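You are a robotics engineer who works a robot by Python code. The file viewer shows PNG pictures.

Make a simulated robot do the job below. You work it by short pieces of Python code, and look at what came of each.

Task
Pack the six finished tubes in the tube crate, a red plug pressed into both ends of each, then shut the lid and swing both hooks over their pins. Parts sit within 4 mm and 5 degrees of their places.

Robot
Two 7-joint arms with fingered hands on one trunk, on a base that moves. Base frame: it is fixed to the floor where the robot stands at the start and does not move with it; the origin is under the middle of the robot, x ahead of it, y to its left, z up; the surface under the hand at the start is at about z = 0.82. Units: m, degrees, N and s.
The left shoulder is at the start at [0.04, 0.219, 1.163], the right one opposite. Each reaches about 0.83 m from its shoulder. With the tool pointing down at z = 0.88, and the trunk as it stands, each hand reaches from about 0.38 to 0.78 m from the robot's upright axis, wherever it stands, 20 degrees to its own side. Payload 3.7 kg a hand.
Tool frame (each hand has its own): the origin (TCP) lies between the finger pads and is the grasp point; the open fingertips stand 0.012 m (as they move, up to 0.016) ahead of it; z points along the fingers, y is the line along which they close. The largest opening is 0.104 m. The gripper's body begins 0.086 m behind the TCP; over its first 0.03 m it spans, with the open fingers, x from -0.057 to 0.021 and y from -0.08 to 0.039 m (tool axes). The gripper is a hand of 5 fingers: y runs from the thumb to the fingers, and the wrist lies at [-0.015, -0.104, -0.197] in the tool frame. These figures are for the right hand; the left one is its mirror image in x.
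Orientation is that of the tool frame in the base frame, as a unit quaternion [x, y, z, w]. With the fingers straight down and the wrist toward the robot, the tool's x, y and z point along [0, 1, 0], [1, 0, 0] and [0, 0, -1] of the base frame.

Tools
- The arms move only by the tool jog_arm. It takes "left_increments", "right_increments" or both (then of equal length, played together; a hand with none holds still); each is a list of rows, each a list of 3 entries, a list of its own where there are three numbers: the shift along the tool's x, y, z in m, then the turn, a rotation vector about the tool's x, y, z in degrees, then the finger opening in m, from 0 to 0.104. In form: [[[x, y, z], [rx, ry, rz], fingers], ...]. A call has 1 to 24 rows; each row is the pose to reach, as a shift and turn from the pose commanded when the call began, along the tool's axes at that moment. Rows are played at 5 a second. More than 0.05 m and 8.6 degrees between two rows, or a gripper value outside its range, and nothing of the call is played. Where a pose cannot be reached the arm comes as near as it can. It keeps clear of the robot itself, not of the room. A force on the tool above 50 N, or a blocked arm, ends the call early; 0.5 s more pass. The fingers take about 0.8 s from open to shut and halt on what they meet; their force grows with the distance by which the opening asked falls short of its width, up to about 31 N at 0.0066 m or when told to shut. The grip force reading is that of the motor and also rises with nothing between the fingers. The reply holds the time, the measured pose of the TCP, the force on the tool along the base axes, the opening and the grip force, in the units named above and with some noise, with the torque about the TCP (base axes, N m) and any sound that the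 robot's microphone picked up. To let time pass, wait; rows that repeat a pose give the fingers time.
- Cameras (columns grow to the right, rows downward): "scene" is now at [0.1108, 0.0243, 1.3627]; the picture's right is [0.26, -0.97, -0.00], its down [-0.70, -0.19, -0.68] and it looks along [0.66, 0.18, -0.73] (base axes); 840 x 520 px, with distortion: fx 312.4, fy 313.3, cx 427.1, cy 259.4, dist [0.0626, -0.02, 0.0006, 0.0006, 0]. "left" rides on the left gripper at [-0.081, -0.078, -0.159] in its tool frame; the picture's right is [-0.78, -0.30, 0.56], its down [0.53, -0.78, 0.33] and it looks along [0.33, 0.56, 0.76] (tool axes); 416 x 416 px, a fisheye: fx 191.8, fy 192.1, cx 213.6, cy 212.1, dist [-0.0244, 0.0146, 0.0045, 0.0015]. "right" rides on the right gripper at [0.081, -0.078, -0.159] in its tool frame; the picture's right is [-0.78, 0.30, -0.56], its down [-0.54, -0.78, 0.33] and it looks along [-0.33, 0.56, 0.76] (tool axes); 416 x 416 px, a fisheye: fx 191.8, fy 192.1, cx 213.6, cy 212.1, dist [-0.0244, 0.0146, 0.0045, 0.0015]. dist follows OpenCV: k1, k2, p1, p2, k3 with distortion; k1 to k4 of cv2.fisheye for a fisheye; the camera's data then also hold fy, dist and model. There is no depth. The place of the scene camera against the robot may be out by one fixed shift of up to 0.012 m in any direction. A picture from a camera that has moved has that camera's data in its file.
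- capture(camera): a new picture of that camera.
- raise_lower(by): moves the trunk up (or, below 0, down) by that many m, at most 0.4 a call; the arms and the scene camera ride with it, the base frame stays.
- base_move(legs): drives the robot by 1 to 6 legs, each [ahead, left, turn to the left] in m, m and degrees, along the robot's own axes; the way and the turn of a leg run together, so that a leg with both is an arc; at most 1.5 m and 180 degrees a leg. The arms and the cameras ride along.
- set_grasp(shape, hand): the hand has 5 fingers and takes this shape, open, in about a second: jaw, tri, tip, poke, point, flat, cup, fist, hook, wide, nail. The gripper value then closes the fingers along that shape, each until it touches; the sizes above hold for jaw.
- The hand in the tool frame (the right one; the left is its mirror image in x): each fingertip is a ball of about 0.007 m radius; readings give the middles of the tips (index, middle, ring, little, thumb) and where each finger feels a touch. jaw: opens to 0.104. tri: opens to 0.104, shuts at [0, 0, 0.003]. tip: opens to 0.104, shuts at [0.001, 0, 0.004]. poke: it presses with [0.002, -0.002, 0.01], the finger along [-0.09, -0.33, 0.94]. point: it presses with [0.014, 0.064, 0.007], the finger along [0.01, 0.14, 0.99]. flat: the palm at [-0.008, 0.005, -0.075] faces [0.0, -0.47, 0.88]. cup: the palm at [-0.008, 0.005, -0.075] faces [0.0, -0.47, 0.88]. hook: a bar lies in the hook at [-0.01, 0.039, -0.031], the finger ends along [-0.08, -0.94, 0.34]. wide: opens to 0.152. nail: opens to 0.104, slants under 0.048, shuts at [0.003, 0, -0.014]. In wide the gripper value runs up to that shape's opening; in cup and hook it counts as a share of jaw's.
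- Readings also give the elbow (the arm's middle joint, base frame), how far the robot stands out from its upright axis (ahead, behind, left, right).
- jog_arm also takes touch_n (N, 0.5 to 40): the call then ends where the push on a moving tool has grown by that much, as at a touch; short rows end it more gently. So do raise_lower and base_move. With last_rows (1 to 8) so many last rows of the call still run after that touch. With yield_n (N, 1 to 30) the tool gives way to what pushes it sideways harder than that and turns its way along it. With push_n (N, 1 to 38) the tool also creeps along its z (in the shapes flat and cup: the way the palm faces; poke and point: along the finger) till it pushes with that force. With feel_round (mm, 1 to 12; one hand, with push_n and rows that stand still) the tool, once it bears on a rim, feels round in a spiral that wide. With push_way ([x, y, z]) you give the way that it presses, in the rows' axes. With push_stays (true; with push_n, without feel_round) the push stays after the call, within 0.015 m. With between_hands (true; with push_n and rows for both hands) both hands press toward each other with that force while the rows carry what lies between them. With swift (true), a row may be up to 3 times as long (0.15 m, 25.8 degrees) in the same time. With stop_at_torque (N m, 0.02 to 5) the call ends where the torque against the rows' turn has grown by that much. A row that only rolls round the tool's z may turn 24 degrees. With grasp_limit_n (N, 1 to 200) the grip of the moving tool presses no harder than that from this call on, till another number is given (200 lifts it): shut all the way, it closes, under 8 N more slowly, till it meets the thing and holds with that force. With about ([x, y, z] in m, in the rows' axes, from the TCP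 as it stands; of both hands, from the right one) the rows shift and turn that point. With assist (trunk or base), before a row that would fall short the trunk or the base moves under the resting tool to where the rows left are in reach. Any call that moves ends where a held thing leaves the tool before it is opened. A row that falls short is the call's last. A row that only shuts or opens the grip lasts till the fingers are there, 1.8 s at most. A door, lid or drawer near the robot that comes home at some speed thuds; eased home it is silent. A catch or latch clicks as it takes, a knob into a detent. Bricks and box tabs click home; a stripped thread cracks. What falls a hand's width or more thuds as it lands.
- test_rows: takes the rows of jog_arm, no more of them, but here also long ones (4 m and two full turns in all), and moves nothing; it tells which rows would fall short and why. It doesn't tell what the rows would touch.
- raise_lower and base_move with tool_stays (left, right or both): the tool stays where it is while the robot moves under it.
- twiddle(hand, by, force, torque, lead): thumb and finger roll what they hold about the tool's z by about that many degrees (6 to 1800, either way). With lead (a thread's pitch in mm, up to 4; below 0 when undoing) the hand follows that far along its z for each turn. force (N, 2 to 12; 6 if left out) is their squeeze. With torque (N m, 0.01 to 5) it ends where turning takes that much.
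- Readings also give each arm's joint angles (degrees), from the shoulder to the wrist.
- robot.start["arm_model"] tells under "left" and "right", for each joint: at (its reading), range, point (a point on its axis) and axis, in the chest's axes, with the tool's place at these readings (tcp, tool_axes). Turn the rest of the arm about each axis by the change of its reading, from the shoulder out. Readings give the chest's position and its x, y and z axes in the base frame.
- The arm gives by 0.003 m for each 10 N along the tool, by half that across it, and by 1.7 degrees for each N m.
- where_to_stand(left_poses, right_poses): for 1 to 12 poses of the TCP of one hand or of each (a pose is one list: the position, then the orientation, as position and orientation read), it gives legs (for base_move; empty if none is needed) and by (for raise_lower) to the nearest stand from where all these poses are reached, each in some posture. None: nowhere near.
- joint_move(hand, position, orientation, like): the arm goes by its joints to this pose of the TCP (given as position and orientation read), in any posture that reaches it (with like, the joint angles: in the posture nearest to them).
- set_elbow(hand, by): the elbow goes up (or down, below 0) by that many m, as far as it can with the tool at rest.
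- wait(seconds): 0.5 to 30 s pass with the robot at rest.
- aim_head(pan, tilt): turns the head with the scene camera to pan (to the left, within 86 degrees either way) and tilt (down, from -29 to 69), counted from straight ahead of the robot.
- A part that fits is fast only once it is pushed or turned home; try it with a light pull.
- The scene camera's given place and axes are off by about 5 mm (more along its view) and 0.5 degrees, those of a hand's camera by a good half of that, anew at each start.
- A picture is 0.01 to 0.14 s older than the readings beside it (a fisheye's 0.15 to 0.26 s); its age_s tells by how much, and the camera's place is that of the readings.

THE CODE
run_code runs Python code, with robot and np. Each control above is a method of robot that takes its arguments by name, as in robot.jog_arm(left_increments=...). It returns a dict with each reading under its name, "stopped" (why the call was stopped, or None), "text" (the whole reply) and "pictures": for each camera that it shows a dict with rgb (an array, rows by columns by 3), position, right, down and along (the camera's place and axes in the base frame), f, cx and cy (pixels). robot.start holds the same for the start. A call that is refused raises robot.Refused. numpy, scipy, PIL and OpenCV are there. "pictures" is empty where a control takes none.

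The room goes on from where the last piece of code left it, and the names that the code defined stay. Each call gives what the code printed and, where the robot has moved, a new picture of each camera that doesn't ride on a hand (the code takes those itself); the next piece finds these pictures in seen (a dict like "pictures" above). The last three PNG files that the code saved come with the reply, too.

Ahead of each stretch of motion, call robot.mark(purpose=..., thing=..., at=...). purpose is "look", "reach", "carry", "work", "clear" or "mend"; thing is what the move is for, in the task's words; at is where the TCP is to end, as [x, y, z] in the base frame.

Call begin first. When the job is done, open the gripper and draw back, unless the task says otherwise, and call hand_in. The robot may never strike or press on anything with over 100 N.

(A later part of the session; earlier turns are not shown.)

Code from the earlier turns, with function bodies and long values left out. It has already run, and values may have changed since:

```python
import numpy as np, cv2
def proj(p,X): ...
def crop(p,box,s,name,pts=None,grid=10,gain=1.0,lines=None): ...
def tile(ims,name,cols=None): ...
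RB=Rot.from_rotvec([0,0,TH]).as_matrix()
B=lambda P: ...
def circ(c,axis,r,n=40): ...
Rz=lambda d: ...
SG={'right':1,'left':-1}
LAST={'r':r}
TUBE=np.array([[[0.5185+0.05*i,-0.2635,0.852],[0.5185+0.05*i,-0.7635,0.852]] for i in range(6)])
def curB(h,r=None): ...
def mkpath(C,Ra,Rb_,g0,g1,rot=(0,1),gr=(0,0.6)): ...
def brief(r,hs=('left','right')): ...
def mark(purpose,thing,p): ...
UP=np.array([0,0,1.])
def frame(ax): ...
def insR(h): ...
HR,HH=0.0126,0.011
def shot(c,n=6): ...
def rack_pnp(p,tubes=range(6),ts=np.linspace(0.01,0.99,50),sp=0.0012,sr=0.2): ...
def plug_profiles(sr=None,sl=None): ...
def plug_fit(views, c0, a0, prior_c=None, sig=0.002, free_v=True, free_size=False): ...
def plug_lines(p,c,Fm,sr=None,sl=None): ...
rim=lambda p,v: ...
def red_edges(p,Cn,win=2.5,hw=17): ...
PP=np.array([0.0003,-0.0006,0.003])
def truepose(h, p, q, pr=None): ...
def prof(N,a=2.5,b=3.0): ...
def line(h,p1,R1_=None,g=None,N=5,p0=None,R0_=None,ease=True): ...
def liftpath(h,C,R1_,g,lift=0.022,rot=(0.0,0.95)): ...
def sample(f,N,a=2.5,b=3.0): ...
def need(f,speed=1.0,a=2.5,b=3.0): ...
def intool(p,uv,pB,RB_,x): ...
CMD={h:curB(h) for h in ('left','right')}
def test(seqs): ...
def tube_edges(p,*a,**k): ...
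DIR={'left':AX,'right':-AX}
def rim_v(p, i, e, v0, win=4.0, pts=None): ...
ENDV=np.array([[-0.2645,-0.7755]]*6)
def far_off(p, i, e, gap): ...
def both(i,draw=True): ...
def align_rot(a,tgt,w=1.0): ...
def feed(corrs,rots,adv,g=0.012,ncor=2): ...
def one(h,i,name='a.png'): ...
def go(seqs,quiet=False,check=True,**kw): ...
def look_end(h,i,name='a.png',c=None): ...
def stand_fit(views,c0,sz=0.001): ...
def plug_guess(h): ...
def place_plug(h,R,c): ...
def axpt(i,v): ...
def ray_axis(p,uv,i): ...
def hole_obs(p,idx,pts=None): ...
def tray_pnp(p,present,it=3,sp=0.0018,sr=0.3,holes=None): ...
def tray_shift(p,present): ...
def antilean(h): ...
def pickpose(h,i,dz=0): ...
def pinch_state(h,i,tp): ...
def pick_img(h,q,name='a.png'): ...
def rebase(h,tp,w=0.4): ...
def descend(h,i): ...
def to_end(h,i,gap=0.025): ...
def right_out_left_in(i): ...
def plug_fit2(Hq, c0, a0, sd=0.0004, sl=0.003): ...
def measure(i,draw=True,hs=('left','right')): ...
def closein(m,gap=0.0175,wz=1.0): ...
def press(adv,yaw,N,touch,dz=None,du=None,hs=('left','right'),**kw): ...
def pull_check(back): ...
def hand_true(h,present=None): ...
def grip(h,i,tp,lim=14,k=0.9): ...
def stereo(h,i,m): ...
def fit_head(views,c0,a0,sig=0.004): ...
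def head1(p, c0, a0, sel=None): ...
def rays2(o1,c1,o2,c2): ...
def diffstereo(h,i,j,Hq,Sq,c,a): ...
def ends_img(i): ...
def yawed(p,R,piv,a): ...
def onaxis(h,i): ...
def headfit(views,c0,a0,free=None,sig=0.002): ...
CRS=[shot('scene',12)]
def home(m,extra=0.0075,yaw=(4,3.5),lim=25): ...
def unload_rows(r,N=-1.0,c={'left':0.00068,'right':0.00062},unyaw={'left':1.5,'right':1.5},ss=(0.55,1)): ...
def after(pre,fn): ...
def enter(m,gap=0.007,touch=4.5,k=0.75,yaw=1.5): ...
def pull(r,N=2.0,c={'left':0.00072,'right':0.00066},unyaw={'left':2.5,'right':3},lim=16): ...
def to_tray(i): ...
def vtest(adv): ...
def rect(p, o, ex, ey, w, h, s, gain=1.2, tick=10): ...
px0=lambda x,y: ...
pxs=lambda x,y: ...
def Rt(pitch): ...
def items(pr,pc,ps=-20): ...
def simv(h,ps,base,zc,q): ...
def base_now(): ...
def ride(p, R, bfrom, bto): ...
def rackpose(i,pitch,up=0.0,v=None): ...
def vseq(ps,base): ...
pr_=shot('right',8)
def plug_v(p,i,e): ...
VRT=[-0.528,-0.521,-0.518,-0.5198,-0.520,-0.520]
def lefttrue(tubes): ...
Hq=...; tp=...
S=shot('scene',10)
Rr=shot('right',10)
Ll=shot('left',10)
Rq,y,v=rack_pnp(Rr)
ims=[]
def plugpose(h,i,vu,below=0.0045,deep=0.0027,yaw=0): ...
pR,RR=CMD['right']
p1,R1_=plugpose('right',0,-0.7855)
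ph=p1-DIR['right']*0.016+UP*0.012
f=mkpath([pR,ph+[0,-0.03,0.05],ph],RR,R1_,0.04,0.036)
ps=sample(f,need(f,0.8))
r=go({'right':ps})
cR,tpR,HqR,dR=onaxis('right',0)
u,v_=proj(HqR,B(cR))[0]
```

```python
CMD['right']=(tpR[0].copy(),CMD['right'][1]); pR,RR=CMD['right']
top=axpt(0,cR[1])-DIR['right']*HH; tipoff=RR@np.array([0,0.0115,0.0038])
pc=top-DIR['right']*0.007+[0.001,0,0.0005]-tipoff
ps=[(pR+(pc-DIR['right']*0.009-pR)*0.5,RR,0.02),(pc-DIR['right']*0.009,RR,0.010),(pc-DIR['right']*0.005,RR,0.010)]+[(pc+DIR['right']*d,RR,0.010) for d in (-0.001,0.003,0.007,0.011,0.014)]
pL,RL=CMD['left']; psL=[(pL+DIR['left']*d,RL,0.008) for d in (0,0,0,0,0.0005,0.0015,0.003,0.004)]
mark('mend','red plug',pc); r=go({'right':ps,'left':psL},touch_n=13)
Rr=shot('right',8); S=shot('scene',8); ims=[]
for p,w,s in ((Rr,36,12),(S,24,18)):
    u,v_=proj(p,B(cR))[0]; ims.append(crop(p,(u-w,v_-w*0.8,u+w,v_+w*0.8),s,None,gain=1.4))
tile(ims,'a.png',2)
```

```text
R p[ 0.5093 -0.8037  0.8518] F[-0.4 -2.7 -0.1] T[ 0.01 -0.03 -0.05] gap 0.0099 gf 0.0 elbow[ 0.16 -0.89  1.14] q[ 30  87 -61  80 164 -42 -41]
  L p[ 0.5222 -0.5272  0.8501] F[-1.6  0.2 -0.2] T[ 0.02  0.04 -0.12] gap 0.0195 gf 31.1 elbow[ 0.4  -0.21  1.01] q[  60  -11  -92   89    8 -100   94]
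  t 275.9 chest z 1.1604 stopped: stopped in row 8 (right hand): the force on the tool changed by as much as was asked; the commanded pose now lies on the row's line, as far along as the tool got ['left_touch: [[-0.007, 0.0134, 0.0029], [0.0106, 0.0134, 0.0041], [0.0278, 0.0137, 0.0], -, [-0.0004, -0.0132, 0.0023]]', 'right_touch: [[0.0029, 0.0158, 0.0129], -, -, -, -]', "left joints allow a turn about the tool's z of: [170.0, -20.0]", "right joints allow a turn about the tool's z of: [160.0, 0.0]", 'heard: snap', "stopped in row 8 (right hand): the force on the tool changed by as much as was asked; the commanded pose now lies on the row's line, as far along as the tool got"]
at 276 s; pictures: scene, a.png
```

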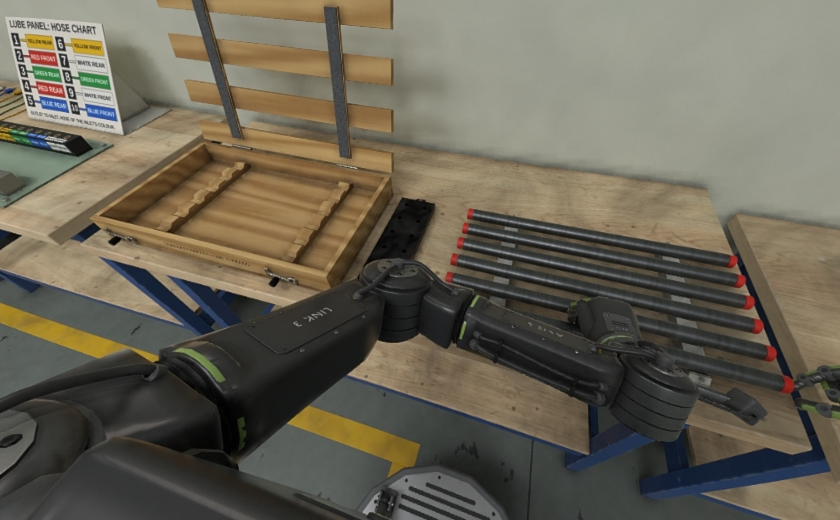

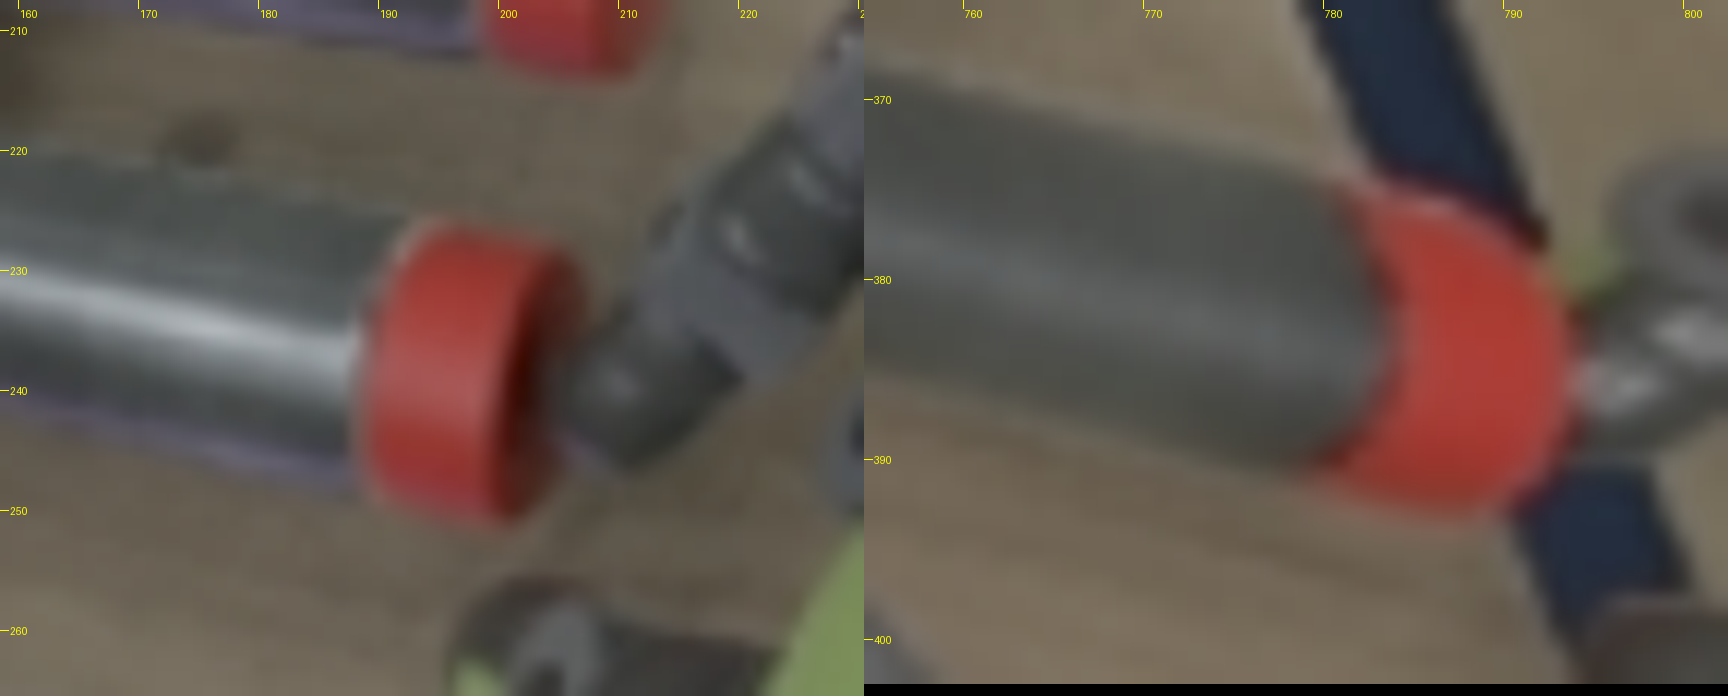

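```python
pR,RR=CMD['right']; pP=np.array([0.56,-0.89,0.95])
fR=mkpath([pR,pR+[0,-0.04,0.01],pP],RR,RR,0.010,0.010); psR=sample(fR,7,1.5,2)
pL,RL=CMD['left']; psL=[(pL+UP*d,RL,0.008) for d in (0,0.002,0.006,0.013,0.024,0.035,0.04)]
mark('carry','tube',pL+UP*0.04); r=go({'left':psL,'right':psR}); print(r['left_fingertips'])
S=shot('scene',8); Ll=shot('left',8); Rr=shot('right',8)
ims=[crop(Ll,(0,0,416,416),2,None,gain=1.3,grid=50),crop(Rr,(0,0,416,416),2,None,gain=1.3,grid=50)]; tile(ims,'a.png',2)
```

```text
L p[ 0.5193 -0.5271  0.8789] F[-0.4  0.4 -0.5] T[-0.02  0.01  0.01] gap 0.008 gf 31.6 elbow[ 0.41 -0.22  1.02] q[  62  -11  -89   92    8 -103   92]
  R p[ 0.5548 -0.8849  0.9386] F[-0.4 -0.2  0.6] T[-0.    0.03  0.02] gap 0.0106 gf 0.1 elbow[ 0.2  -0.88  1.11] q[ 48  78 -53  54 143 -69 -27]
  t 277.8 chest z 1.1604 stopped: stopped in row 7 (left hand): the held thing left the tool; the commanded pose is now the measured one ["left joints allow a turn about the tool's z of: [170.0, -30.0]", "right joints allow a turn about the tool's z of: [120.0, -20.0]", 'stopped in row 7 (left hand): the held thing left the tool; the commanded pose is now the measured one']
[[-0.006, 0.0089, 0.0024], [0.011, 0.0085, 0.0029], [0.0268, 0.012, 0.0009], [0.0419, 0.0138, -0.0124], [-0.0008, 0.001, -0.0007]]
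at 278 s; pictures: scene, a.png
```

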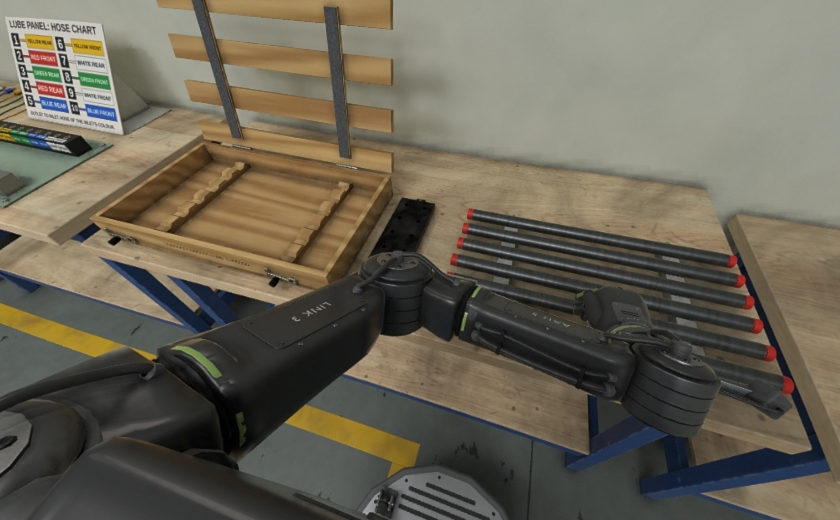

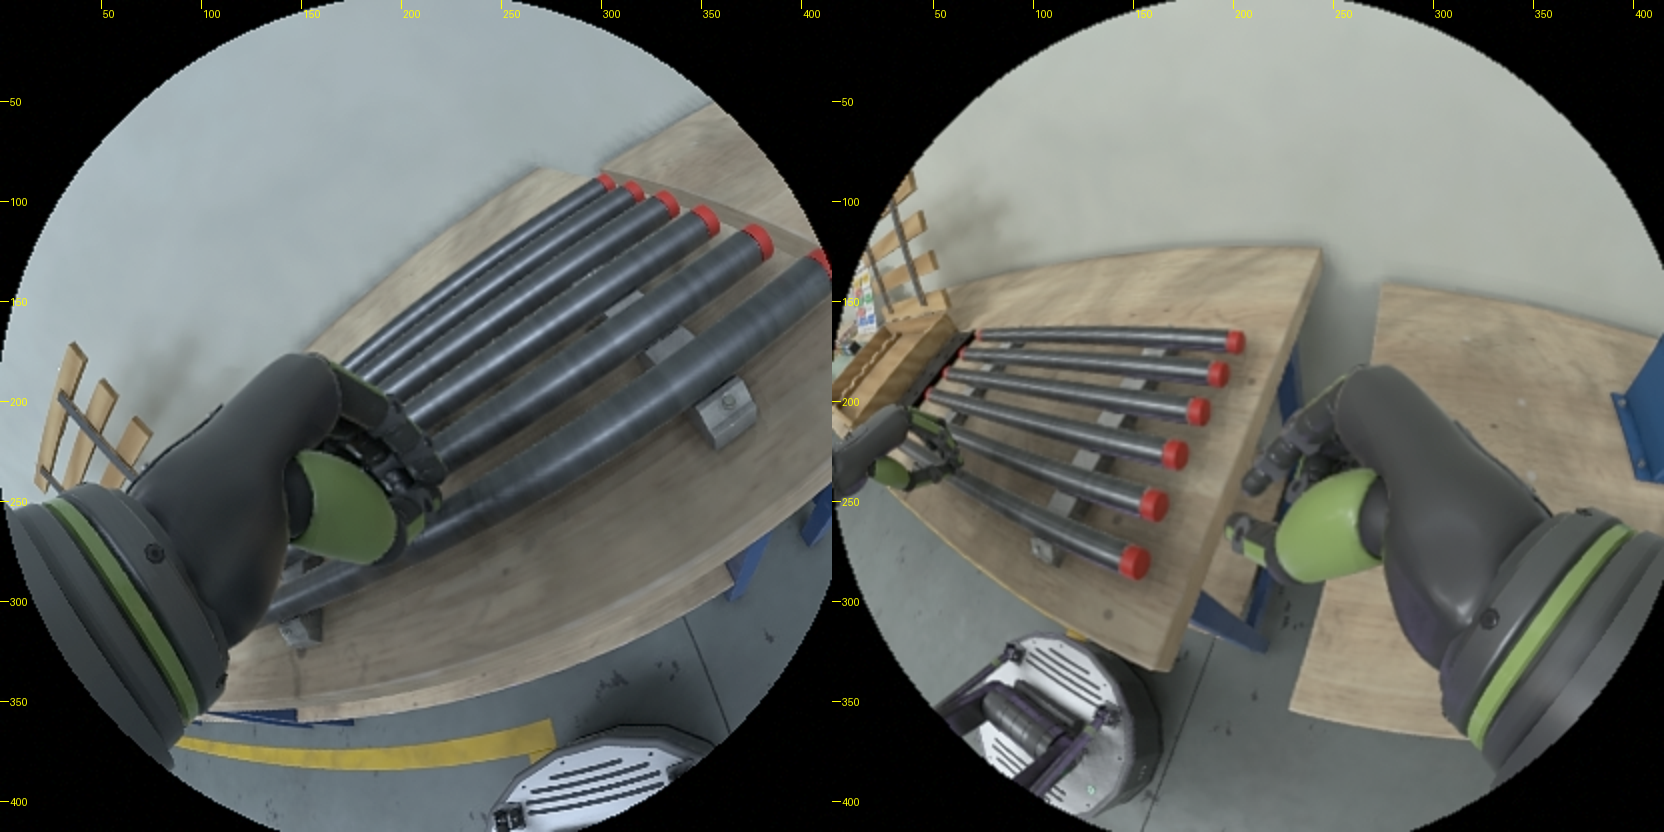

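```python
def tube_lines(p,A,Bp,n=30):
    o=RB.T@p['position']; ax=(Bp-A)/np.linalg.norm(Bp-A); w=o-A; w=w-ax*(w@ax); d=np.linalg.norm(w); w/=d; nn=np.cross(ax,w); sa=0.0125/d; ca=np.sqrt(1-sa*sa)
    return [proj(p,B(np.array([A+(Bp-A)*t+0.0125*(w*sa+s*nn*ca) for t in np.linspace(0,1,n)]))) for s in (1,-1)]
def ball(p,c,r=0.007):
    o=RB.T@p['position']; return proj(p,B(circ(c,(c-o)/np.linalg.norm(c-o),r)))
tips=np.array([[-0.0064,0.0175,0.0026],[0.0112,0.0184,0.0037],[0.0268,0.0184,-0.0009],[0.0002,-0.0182,0.0012]])
W=tp[0]+tips@tp[1].T; print((W-axpt(0,-0.527))*1000)
L=sum([tube_lines(Hq,*TUBE[i]) for i in range(3)],[])+[ball(Hq,c) for c in W]
ims=[crop(Hq,(165,195,255,285),10,None,gain=1.8,lines=L),crop(Hq,(165,195,255,285),10,None,gain=1.8)]; tile(ims,'a.png',2)
Rq,y,v=rack_pnp(Rr); print([plug_v(Rq,i,1) for i in range(3)])
u,v_=proj(Rq,B(axpt(0,-0.527)))[0]; p_,R_=curB('left'); W2=p_+np.array(r['left_fingertips'])@R_.T
crop(Rq,(u-45,v_-50,u+45,v_+30),12,'b.png',gain=1.6,lines=tube_lines(Rq,*TUBE[0])+[ball(Rq,c) for c in W2])
```

```text
[[ 18.8037  -6.6107   1.3884]
 [ 19.9418  10.9881   0.5123]
 [ 18.6517  26.6024   4.877 ]
 [-15.918   -0.1006  -7.0985]]
[(np.float64(-0.7812), np.float64(0.2), 104), (np.float64(-0.7753), np.float64(0.0), 99), (np.float64(-0.7723), np.float64(0.2), 92)]
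at 278 s; pictures: a.png, b.png
```

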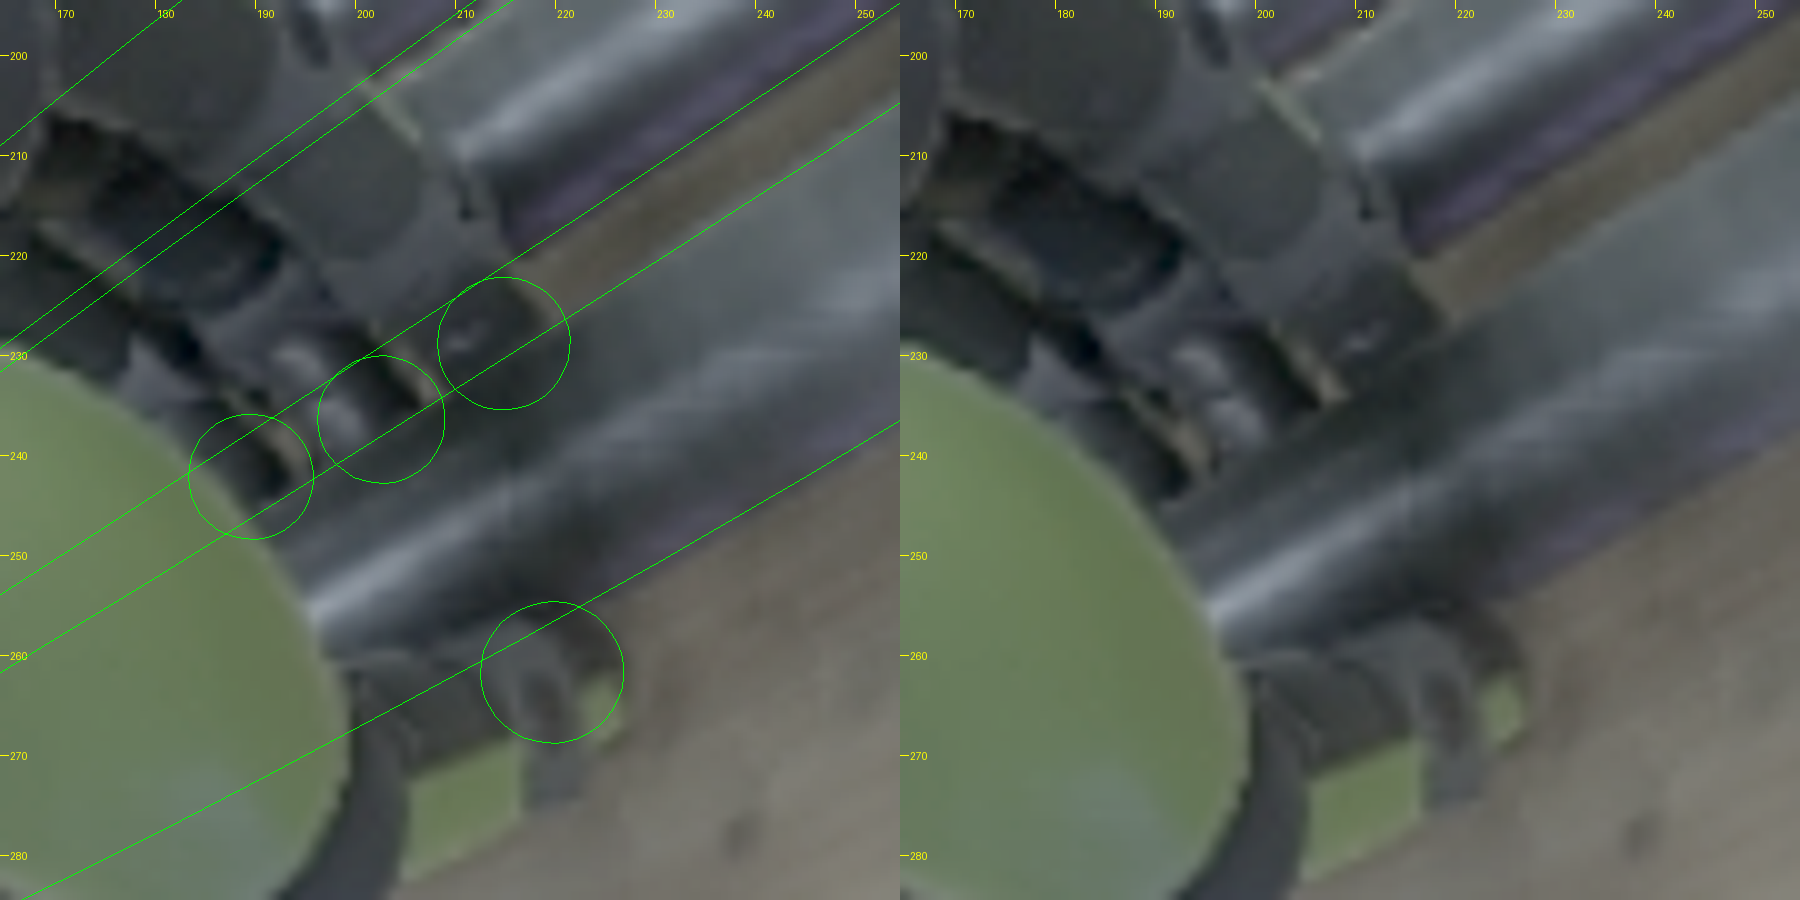

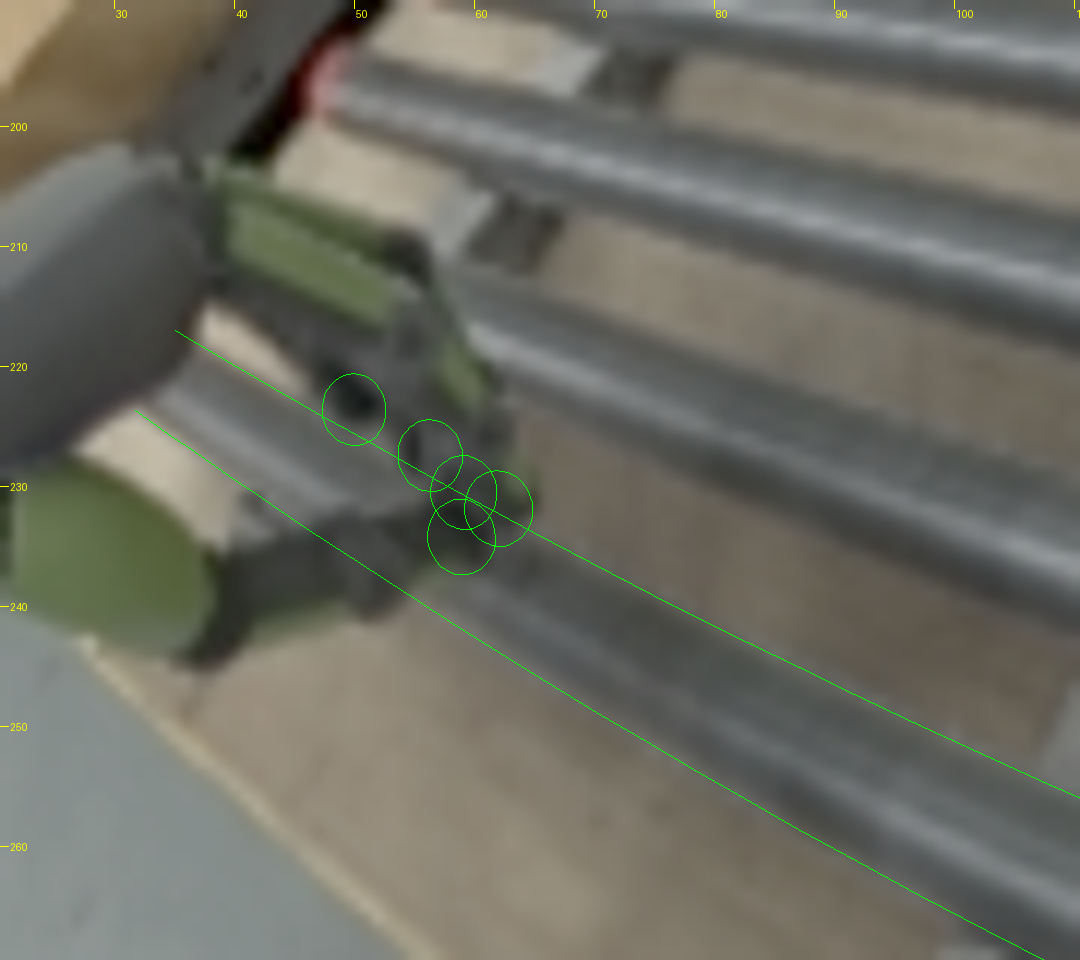

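```python
import inspect
S=shot('scene'); Lp=shot('left'); Rq=shot('right')
crop(S,(0,0,840,520),2,'s.png',grid=50,gain=1.2)
crop(Lp,(0,0,416,416),3,'l.png',grid=50,gain=1.2)
crop(Rq,(0,0,416,416),3,'r.png',grid=50,gain=1.2)
print(LAST['r']['text'])
print(curB('left'),curB('right'))
```

```text
time_s: 277.8
left_position: [0.6067, -0.4236, 0.8789]
left_orientation: [0.63, 0.764, 0.106, 0.093]
left_wrist_force: [-0.5, 0.3, -0.5]
left_wrist_torque: [-0.02, 0.01, 0.01]
left_finger_gap: 0.008
left_finger_force: 31.6
left_shape: jaw
left_fingertips: [[-0.006, 0.0089, 0.0024], [0.011, 0.0085, 0.0029], [0.0268, 0.012, 0.0009], [0.0419, 0.0138, -0.0124], [-0.0008, 0.001, -0.0007]]
left_joint angles: [61.6, -11.4, -89.4, 91.8, 8.5, -103.1, 92.2]
left_elbow: [0.4391, -0.1393, 1.0162]
right_position: [0.7068, -0.769, 0.9386]
right_orientation: [0.59, 0.711, 0.246, -0.294]
right_wrist_force: [-0.4, -0.3, 0.6]
right_wrist_torque: [-0.01, 0.03, 0.02]
right_finger_gap: 0.0106
right_finger_force: 0.1
right_shape: tip
right_fingertips: [[0.0011, 0.0126, 0.0042], [-0.0092, -0.0037, -0.0474], [-0.0252, -0.007, -0.0562], [-0.0364, -0.0078, -0.0617], [-0.0002, -0.0135, 0.0031]]
right_joint angles: [47.5, 78.2, -53.1, 53.5, 143.0, -68.8, -27.4]
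right_elbow: [0.3582, -0.8282, 1.1146]
left joints allow a turn about the tool's z of: [170.0, -30.0]
right joints allow a turn about the tool's z of: [120.0, -20.0]
trunk travel left (down, up): [-0.398, 0.073]
robot x, y, heading: [0.1562, -0.3324, 10.5]
stands out: [0.504, 0.345, 0.279, 0.741]
chest position: [0.1584, -0.3349, 1.1604]
chest axes: [[0.9835, 0.1808, -0.0008], [-0.1808, 0.9835, 0.0034], [0.0015, -0.0032, 1.0]]
head pan, tilt: [17.1, 49.9]
stopped in row 7 (left hand): the held thing left the tool; the commanded pose is now the measured one
(array([ 0.5193, -0.5271,  0.8789]), array([[-0.0072,  0.9602,  0.2791],
       [ 0.9999,  0.0093, -0.0062],
       [-0.0085,  0.279 , -0.9602]])) (array([ 0.5548, -0.8849,  0.9386]), array([[-0.0028,  1.    ,  0.0013],
       [ 0.7063,  0.001 ,  0.7079],
       [ 0.7079,  0.0029, -0.7063]]))
at 278 s; pictures: s.png, l.png, r.png
```

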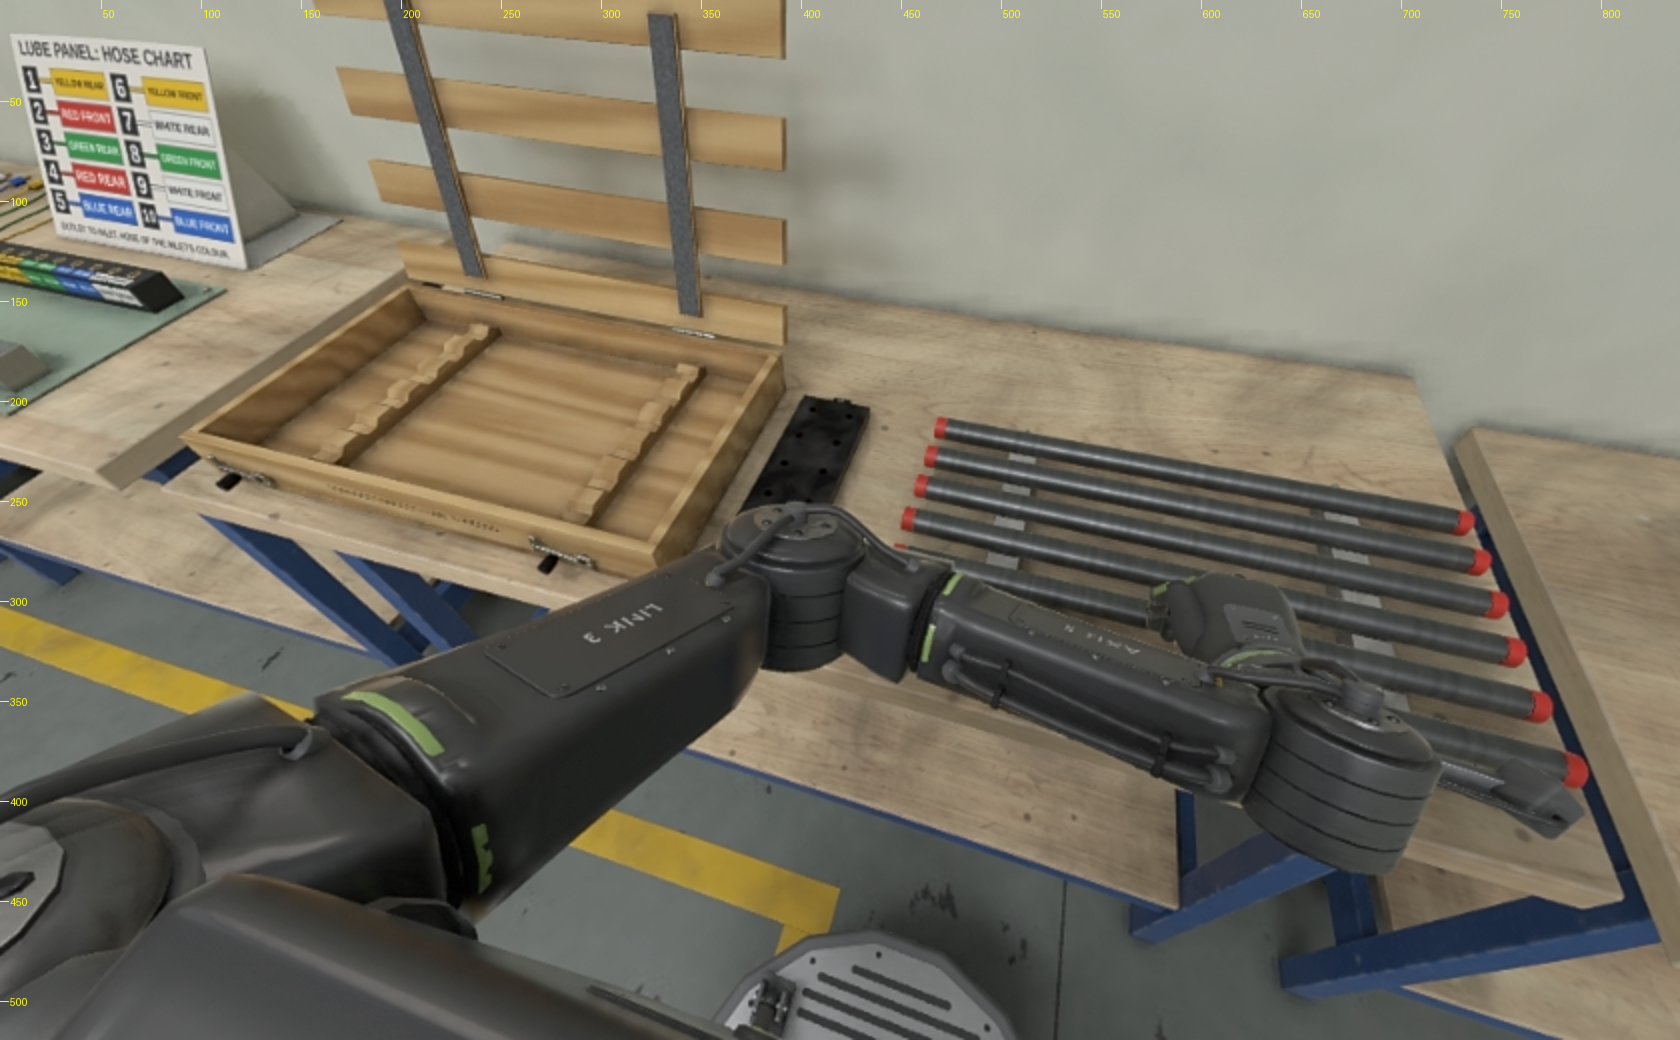

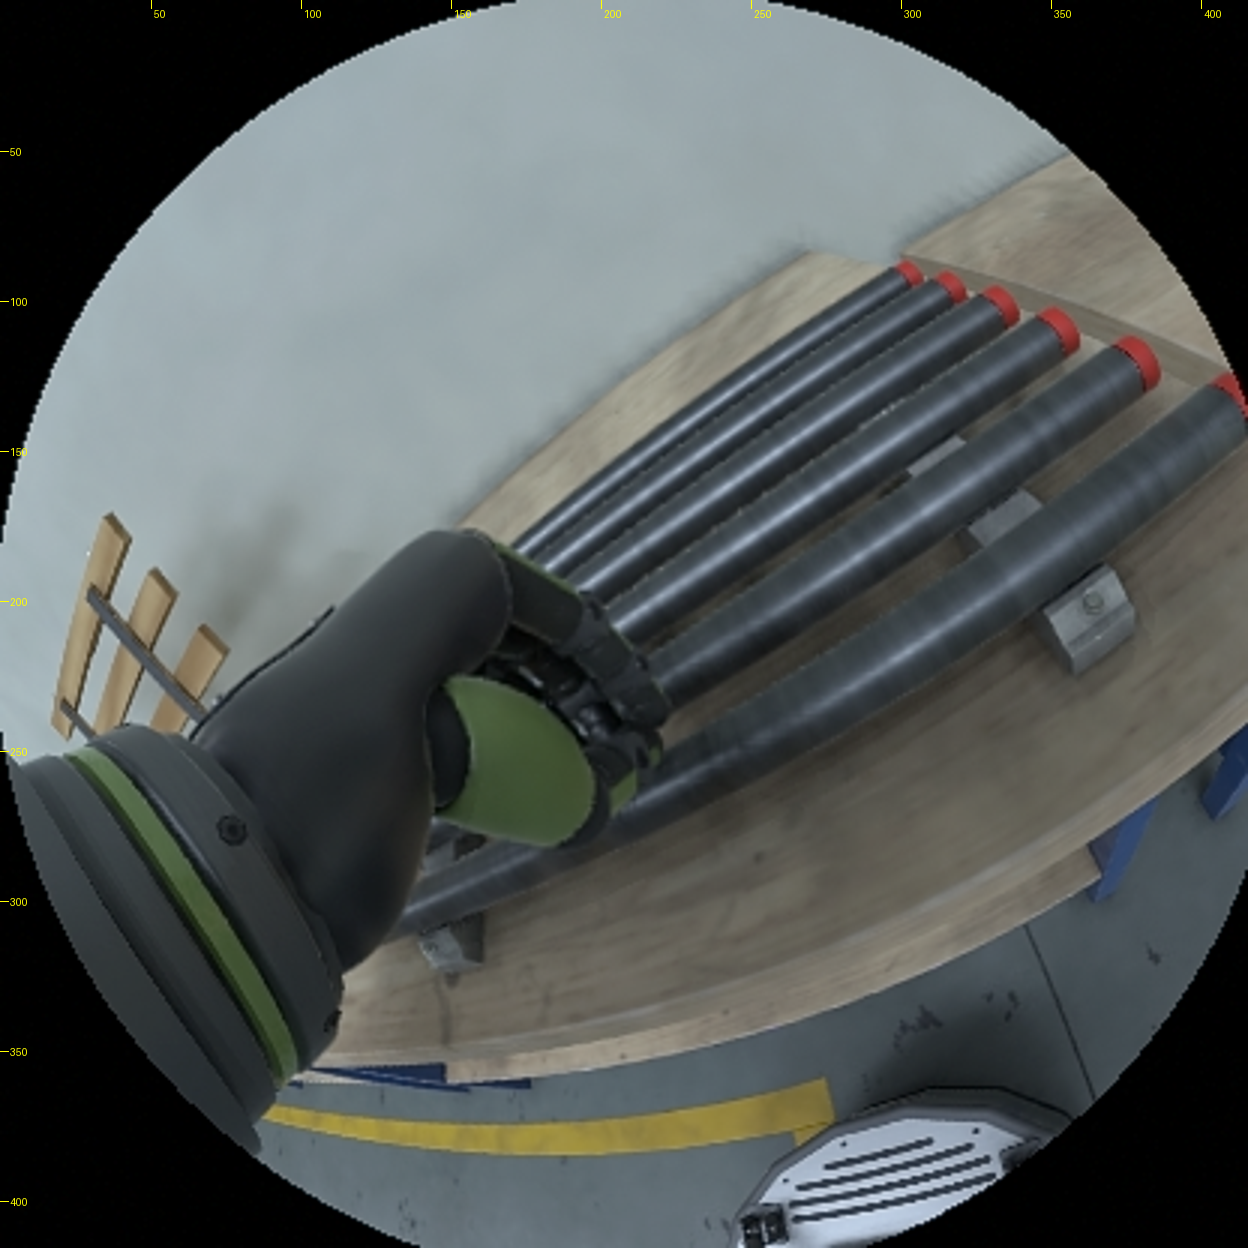

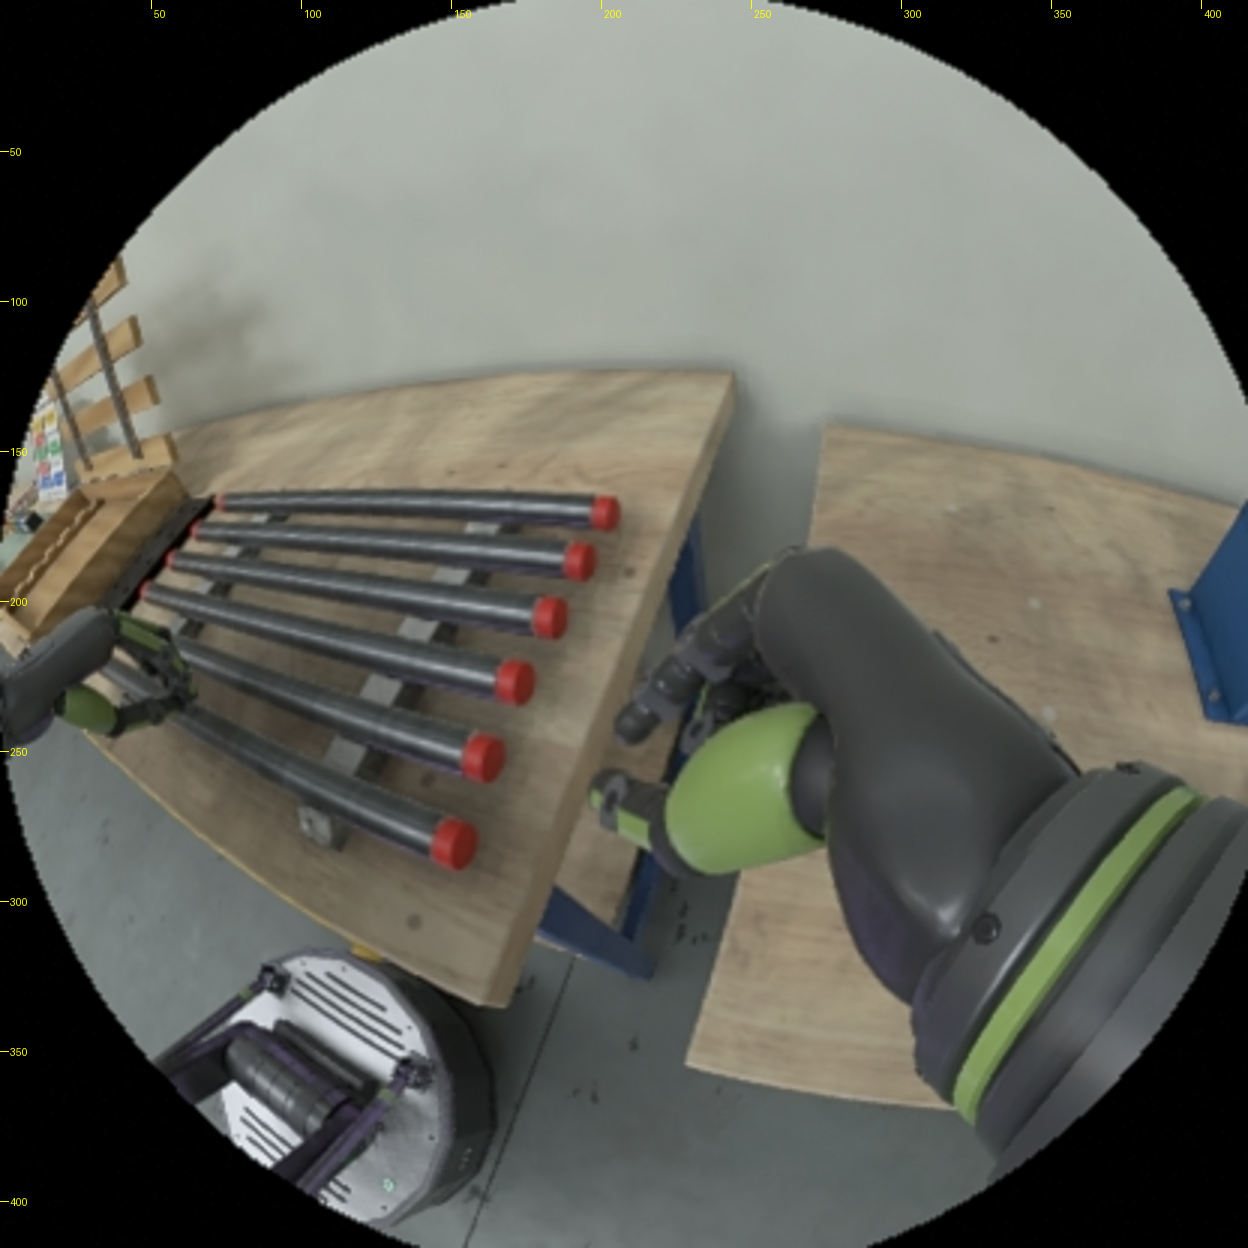

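```python
print([plug_v(Rq,i,1) for i in range(6)]); print(ENDV, VRT)
print(LAST['r']['left_fingertips'])
def fingers_b(pitch,depth,yi,yt,dy=0):
    # tip centres relative to tube axis (u,z), mm
    a=np.radians(-pitch); Y=np.array([np.cos(a),np.sin(a)]); Z=np.array([np.sin(a),-np.cos(a)])
    f=lambda y,z:(y+dy)*Y+(z+depth)*Z
    return f(yi,3).round(1),f(yi+8,-12).round(1),f(yt,3).round(1),f(yt-7,-18).round(1)
for pitch in (-16,-10):
    for d in (7,9):
        print(pitch,d,'open',fingers_b(pitch,d,23.5,-23.5,-1),'shut',fingers_b(pitch,d,15,-17))
```

```text
[(np.float64(-0.779), np.float64(2.3), 103), (np.float64(-0.7728), np.float64(1.6), 98), (np.float64(-0.7696), np.float64(1.0), 92), (np.float64(-0.7712), np.float64(0.7), 85), (np.float64(-0.7713), np.float64(0.6), 78), (np.float64(-0.7709), np.float64(0.3), 72)]
[[-0.272  -0.7837]
 [-0.2652 -0.7769]
 [-0.2623 -0.774 ]
 [-0.264  -0.7757]
 [-0.2642 -0.7759]
 [-0.2641 -0.7758]] [-0.528, -0.521, -0.518, -0.5198, -0.52, -0.52]
[[-0.006, 0.0089, 0.0024], [0.011, 0.0085, 0.0029], [0.0268, 0.012, 0.0009], [0.0419, 0.0138, -0.0124], [-0.0008, 0.001, -0.0007]]
-16 7 open (array([24.4, -3.4]), array([27.9, 13.2]), array([-20.8, -16.4]), array([-33.3,   1.9])) shut (array([17.2, -5.5]), array([20.7, 11.1]), array([-13.6, -14.3]), array([-26.1,   4. ]))
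-16 9 open (array([24.9, -5.3]), array([28.5, 11.3]), array([-20.2, -18.3]), array([-32.8,  -0. ])) shut (array([17.7, -7.4]), array([21.3,  9.2]), array([-13. , -16.2]), array([-25.6,   2. ]))
-10 7 open (array([23.9, -5.9]), array([29.2, 10.2]), array([-22.4, -14.1]), array([-32.9,   5.4])) shut (array([16.5, -7.2]), array([21.8,  8.9]), array([-15. , -12.8]), array([-25.5,   6.7]))
-10 9 open (array([24.2, -7.9]), array([29.5,  8.3]), array([-22. , -16.1]), array([-32.6,   3.4])) shut (array([16.9, -9.2]), array([22.1,  6.9]), array([-14.7, -14.8]), array([-25.2,   4.7]))
at 278 s; pictures: none, as the robot has not moved
```

```python
VRT[0]=-0.5275
p0,R0=curB('left')
R=Rt(-14); pg=axpt(0,VRT[0]-0.003)+R[:,2]*0.0085-R[:,1]*0.0005
print(pg)
mark('mend','tube 1: grip anew, deeper',pg)
seq=[(p0+[0,0,0.001],R0,0.031),(p0+[0,0,0.001],R0,0.031)]
f=mkpath([p0+[0,0,0.001],pg-R[:,2]*0.02,pg],R0,R,0.031,0.031)
seq+=sample(f,6)
r=go({'left':seq},touch_n=6)
print(r['left_fingertips'])
Rq=shot('right'); Lp=shot('left')
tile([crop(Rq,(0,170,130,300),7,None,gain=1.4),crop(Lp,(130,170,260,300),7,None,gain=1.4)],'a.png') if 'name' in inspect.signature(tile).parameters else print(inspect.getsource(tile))
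```

```text
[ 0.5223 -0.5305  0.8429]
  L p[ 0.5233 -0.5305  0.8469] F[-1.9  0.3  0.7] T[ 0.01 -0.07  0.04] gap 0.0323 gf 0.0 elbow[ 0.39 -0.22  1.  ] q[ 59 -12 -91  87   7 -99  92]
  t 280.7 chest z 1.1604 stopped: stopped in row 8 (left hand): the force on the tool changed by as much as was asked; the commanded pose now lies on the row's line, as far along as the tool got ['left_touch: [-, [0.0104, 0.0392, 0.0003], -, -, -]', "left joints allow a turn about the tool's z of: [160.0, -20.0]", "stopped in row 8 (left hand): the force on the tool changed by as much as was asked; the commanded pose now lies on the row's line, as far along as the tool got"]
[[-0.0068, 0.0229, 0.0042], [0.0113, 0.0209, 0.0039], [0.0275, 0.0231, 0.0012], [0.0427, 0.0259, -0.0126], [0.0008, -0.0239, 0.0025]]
at 281 s; pictures: scene, a.png
```

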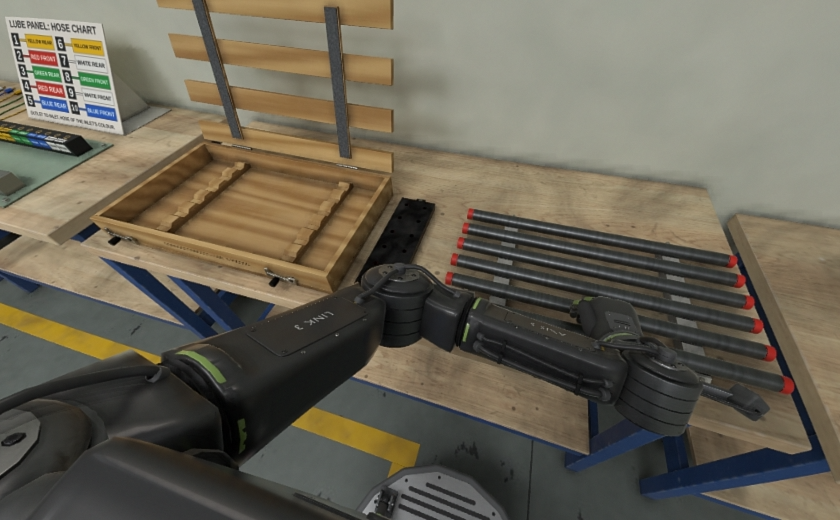

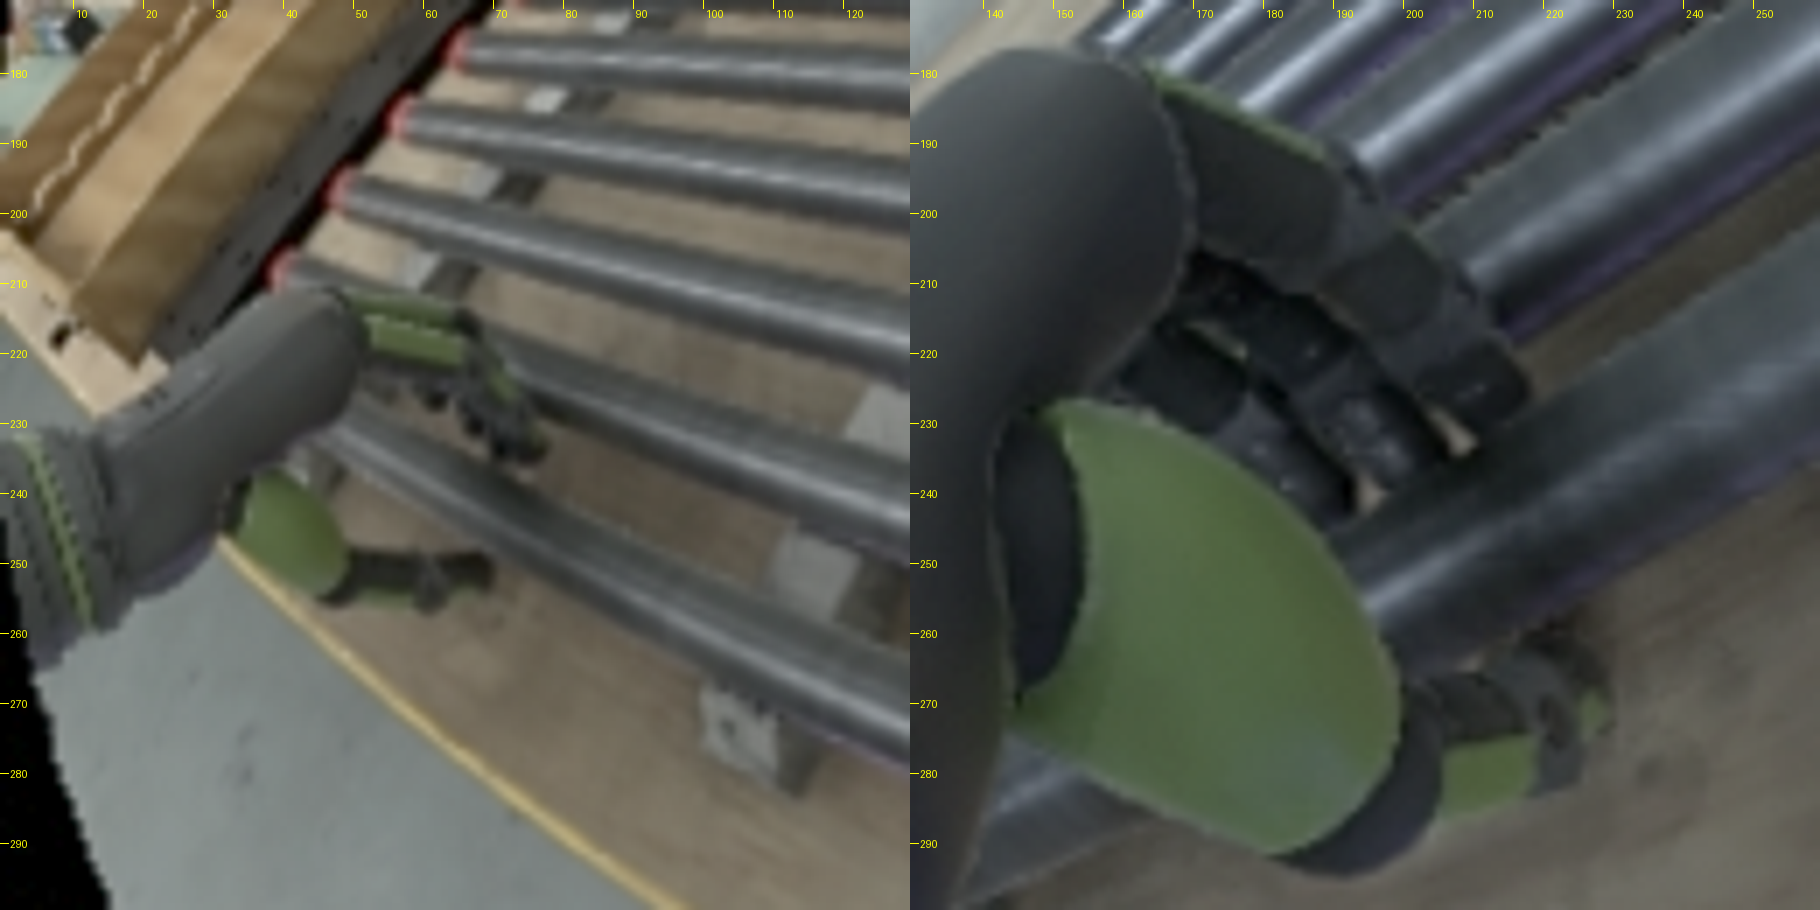

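```python
p1=pg+np.array([-0.0012,0,0.0])
mark('reach','tube 1',p1)
pc,Rc=CMD['left']; print(pc)
seq=[(pc+[-0.002,0,-0.001],R,0.027),(p1,R,0.027),(p1,R,0.027),(p1,R,0.008)]
r=go({'left':seq},grasp_limit_n=7)
print(r['left_fingertips'])
```

```text
[ 0.5233 -0.5305  0.8469]
  L p[ 0.522  -0.5294  0.8429] F[ 2.  -0.5  2.3] T[ 0.05 -0.03 -0.12] gap 0.0242 gf 6.9 elbow[ 0.39 -0.22  1.  ] q[ 58 -12 -91  87   8 -98  92]
  t 282.0 chest z 1.1604 stopped: None ['left_mean force: [1.35, -0.66, 2.72]', 'left_touch: [[-0.0055, 0.0129, 0.0003], [0.0117, 0.0133, 0.0007], [0.0283, 0.0141, -0.0007], [0.0421, 0.0128, -0.0105], [-0.0012, -0.0106, -0.0003]]', 'right_mean force: [-0.09, 0.24, 0.19]', "left joints allow a turn about the tool's z of: [160.0, -20.0]"]
[[-0.0058, 0.0182, 0.0047], [0.0117, 0.0176, 0.0047], [0.0286, 0.0195, -0.0006], [0.0419, 0.0176, -0.0124], [-0.0005, -0.0176, 0.0018]]
at 282 s; pictures: scene
```

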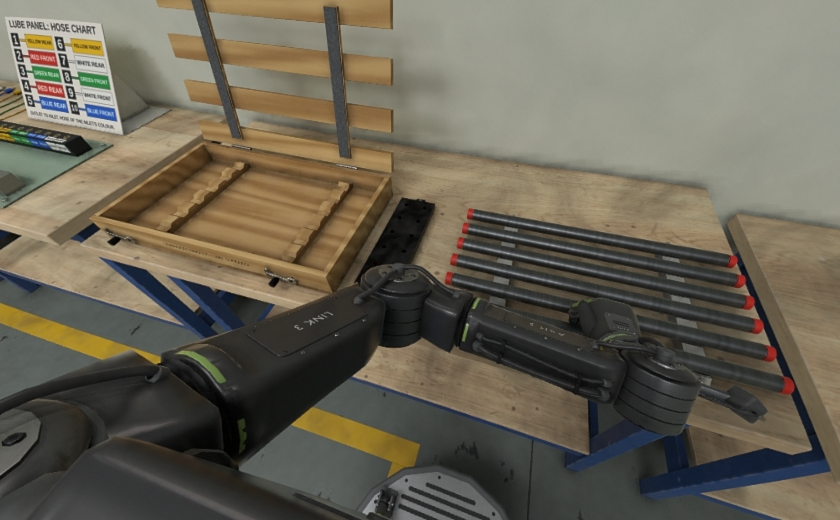

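```python
mark('carry','tube 1',p1+[0,0,0.015])
seq=[(p1,R,0.008)]+[(p1+[0,0,z],R,0.008) for z in (0.002,0.005,0.009,0.013,0.015)]
r=go({'left':seq},grasp_limit_n=20)
print(r['left_fingertips'])
Rq=shot('right'); Lp=shot('left')
tile([crop(Rq,(0,140,220,330),4,None,gain=1.4),crop(Lp,(130,100,416,330),4,None,gain=1.4)],'a.png')
```

```text
L p[ 0.5216 -0.5318  0.8556] F[  0.3  -0.4 -15.7] T[-0.03 -0.    0.  ] gap 0.0177 gf 20.1 elbow[ 0.4  -0.22  1.01] q[  59  -12  -89   88    9 -100   90]
  t 283.8 chest z 1.1599 stopped: None ['left_touch: [[-0.0062, 0.0129, 0.0019], [0.0099, 0.0124, 0.0017], [0.0269, 0.013, -0.001], -, [-0.0014, -0.0125, -0.0011]]', "left joints allow a turn about the tool's z of: [160.0, -20.0]"]
[[-0.0056, 0.0163, 0.005], [0.0094, 0.0158, 0.0039], [0.0273, 0.0179, -0.0005], [0.0425, 0.0155, -0.0114], [-0.0007, -0.0169, 0.0028]]
at 284 s; pictures: scene
```

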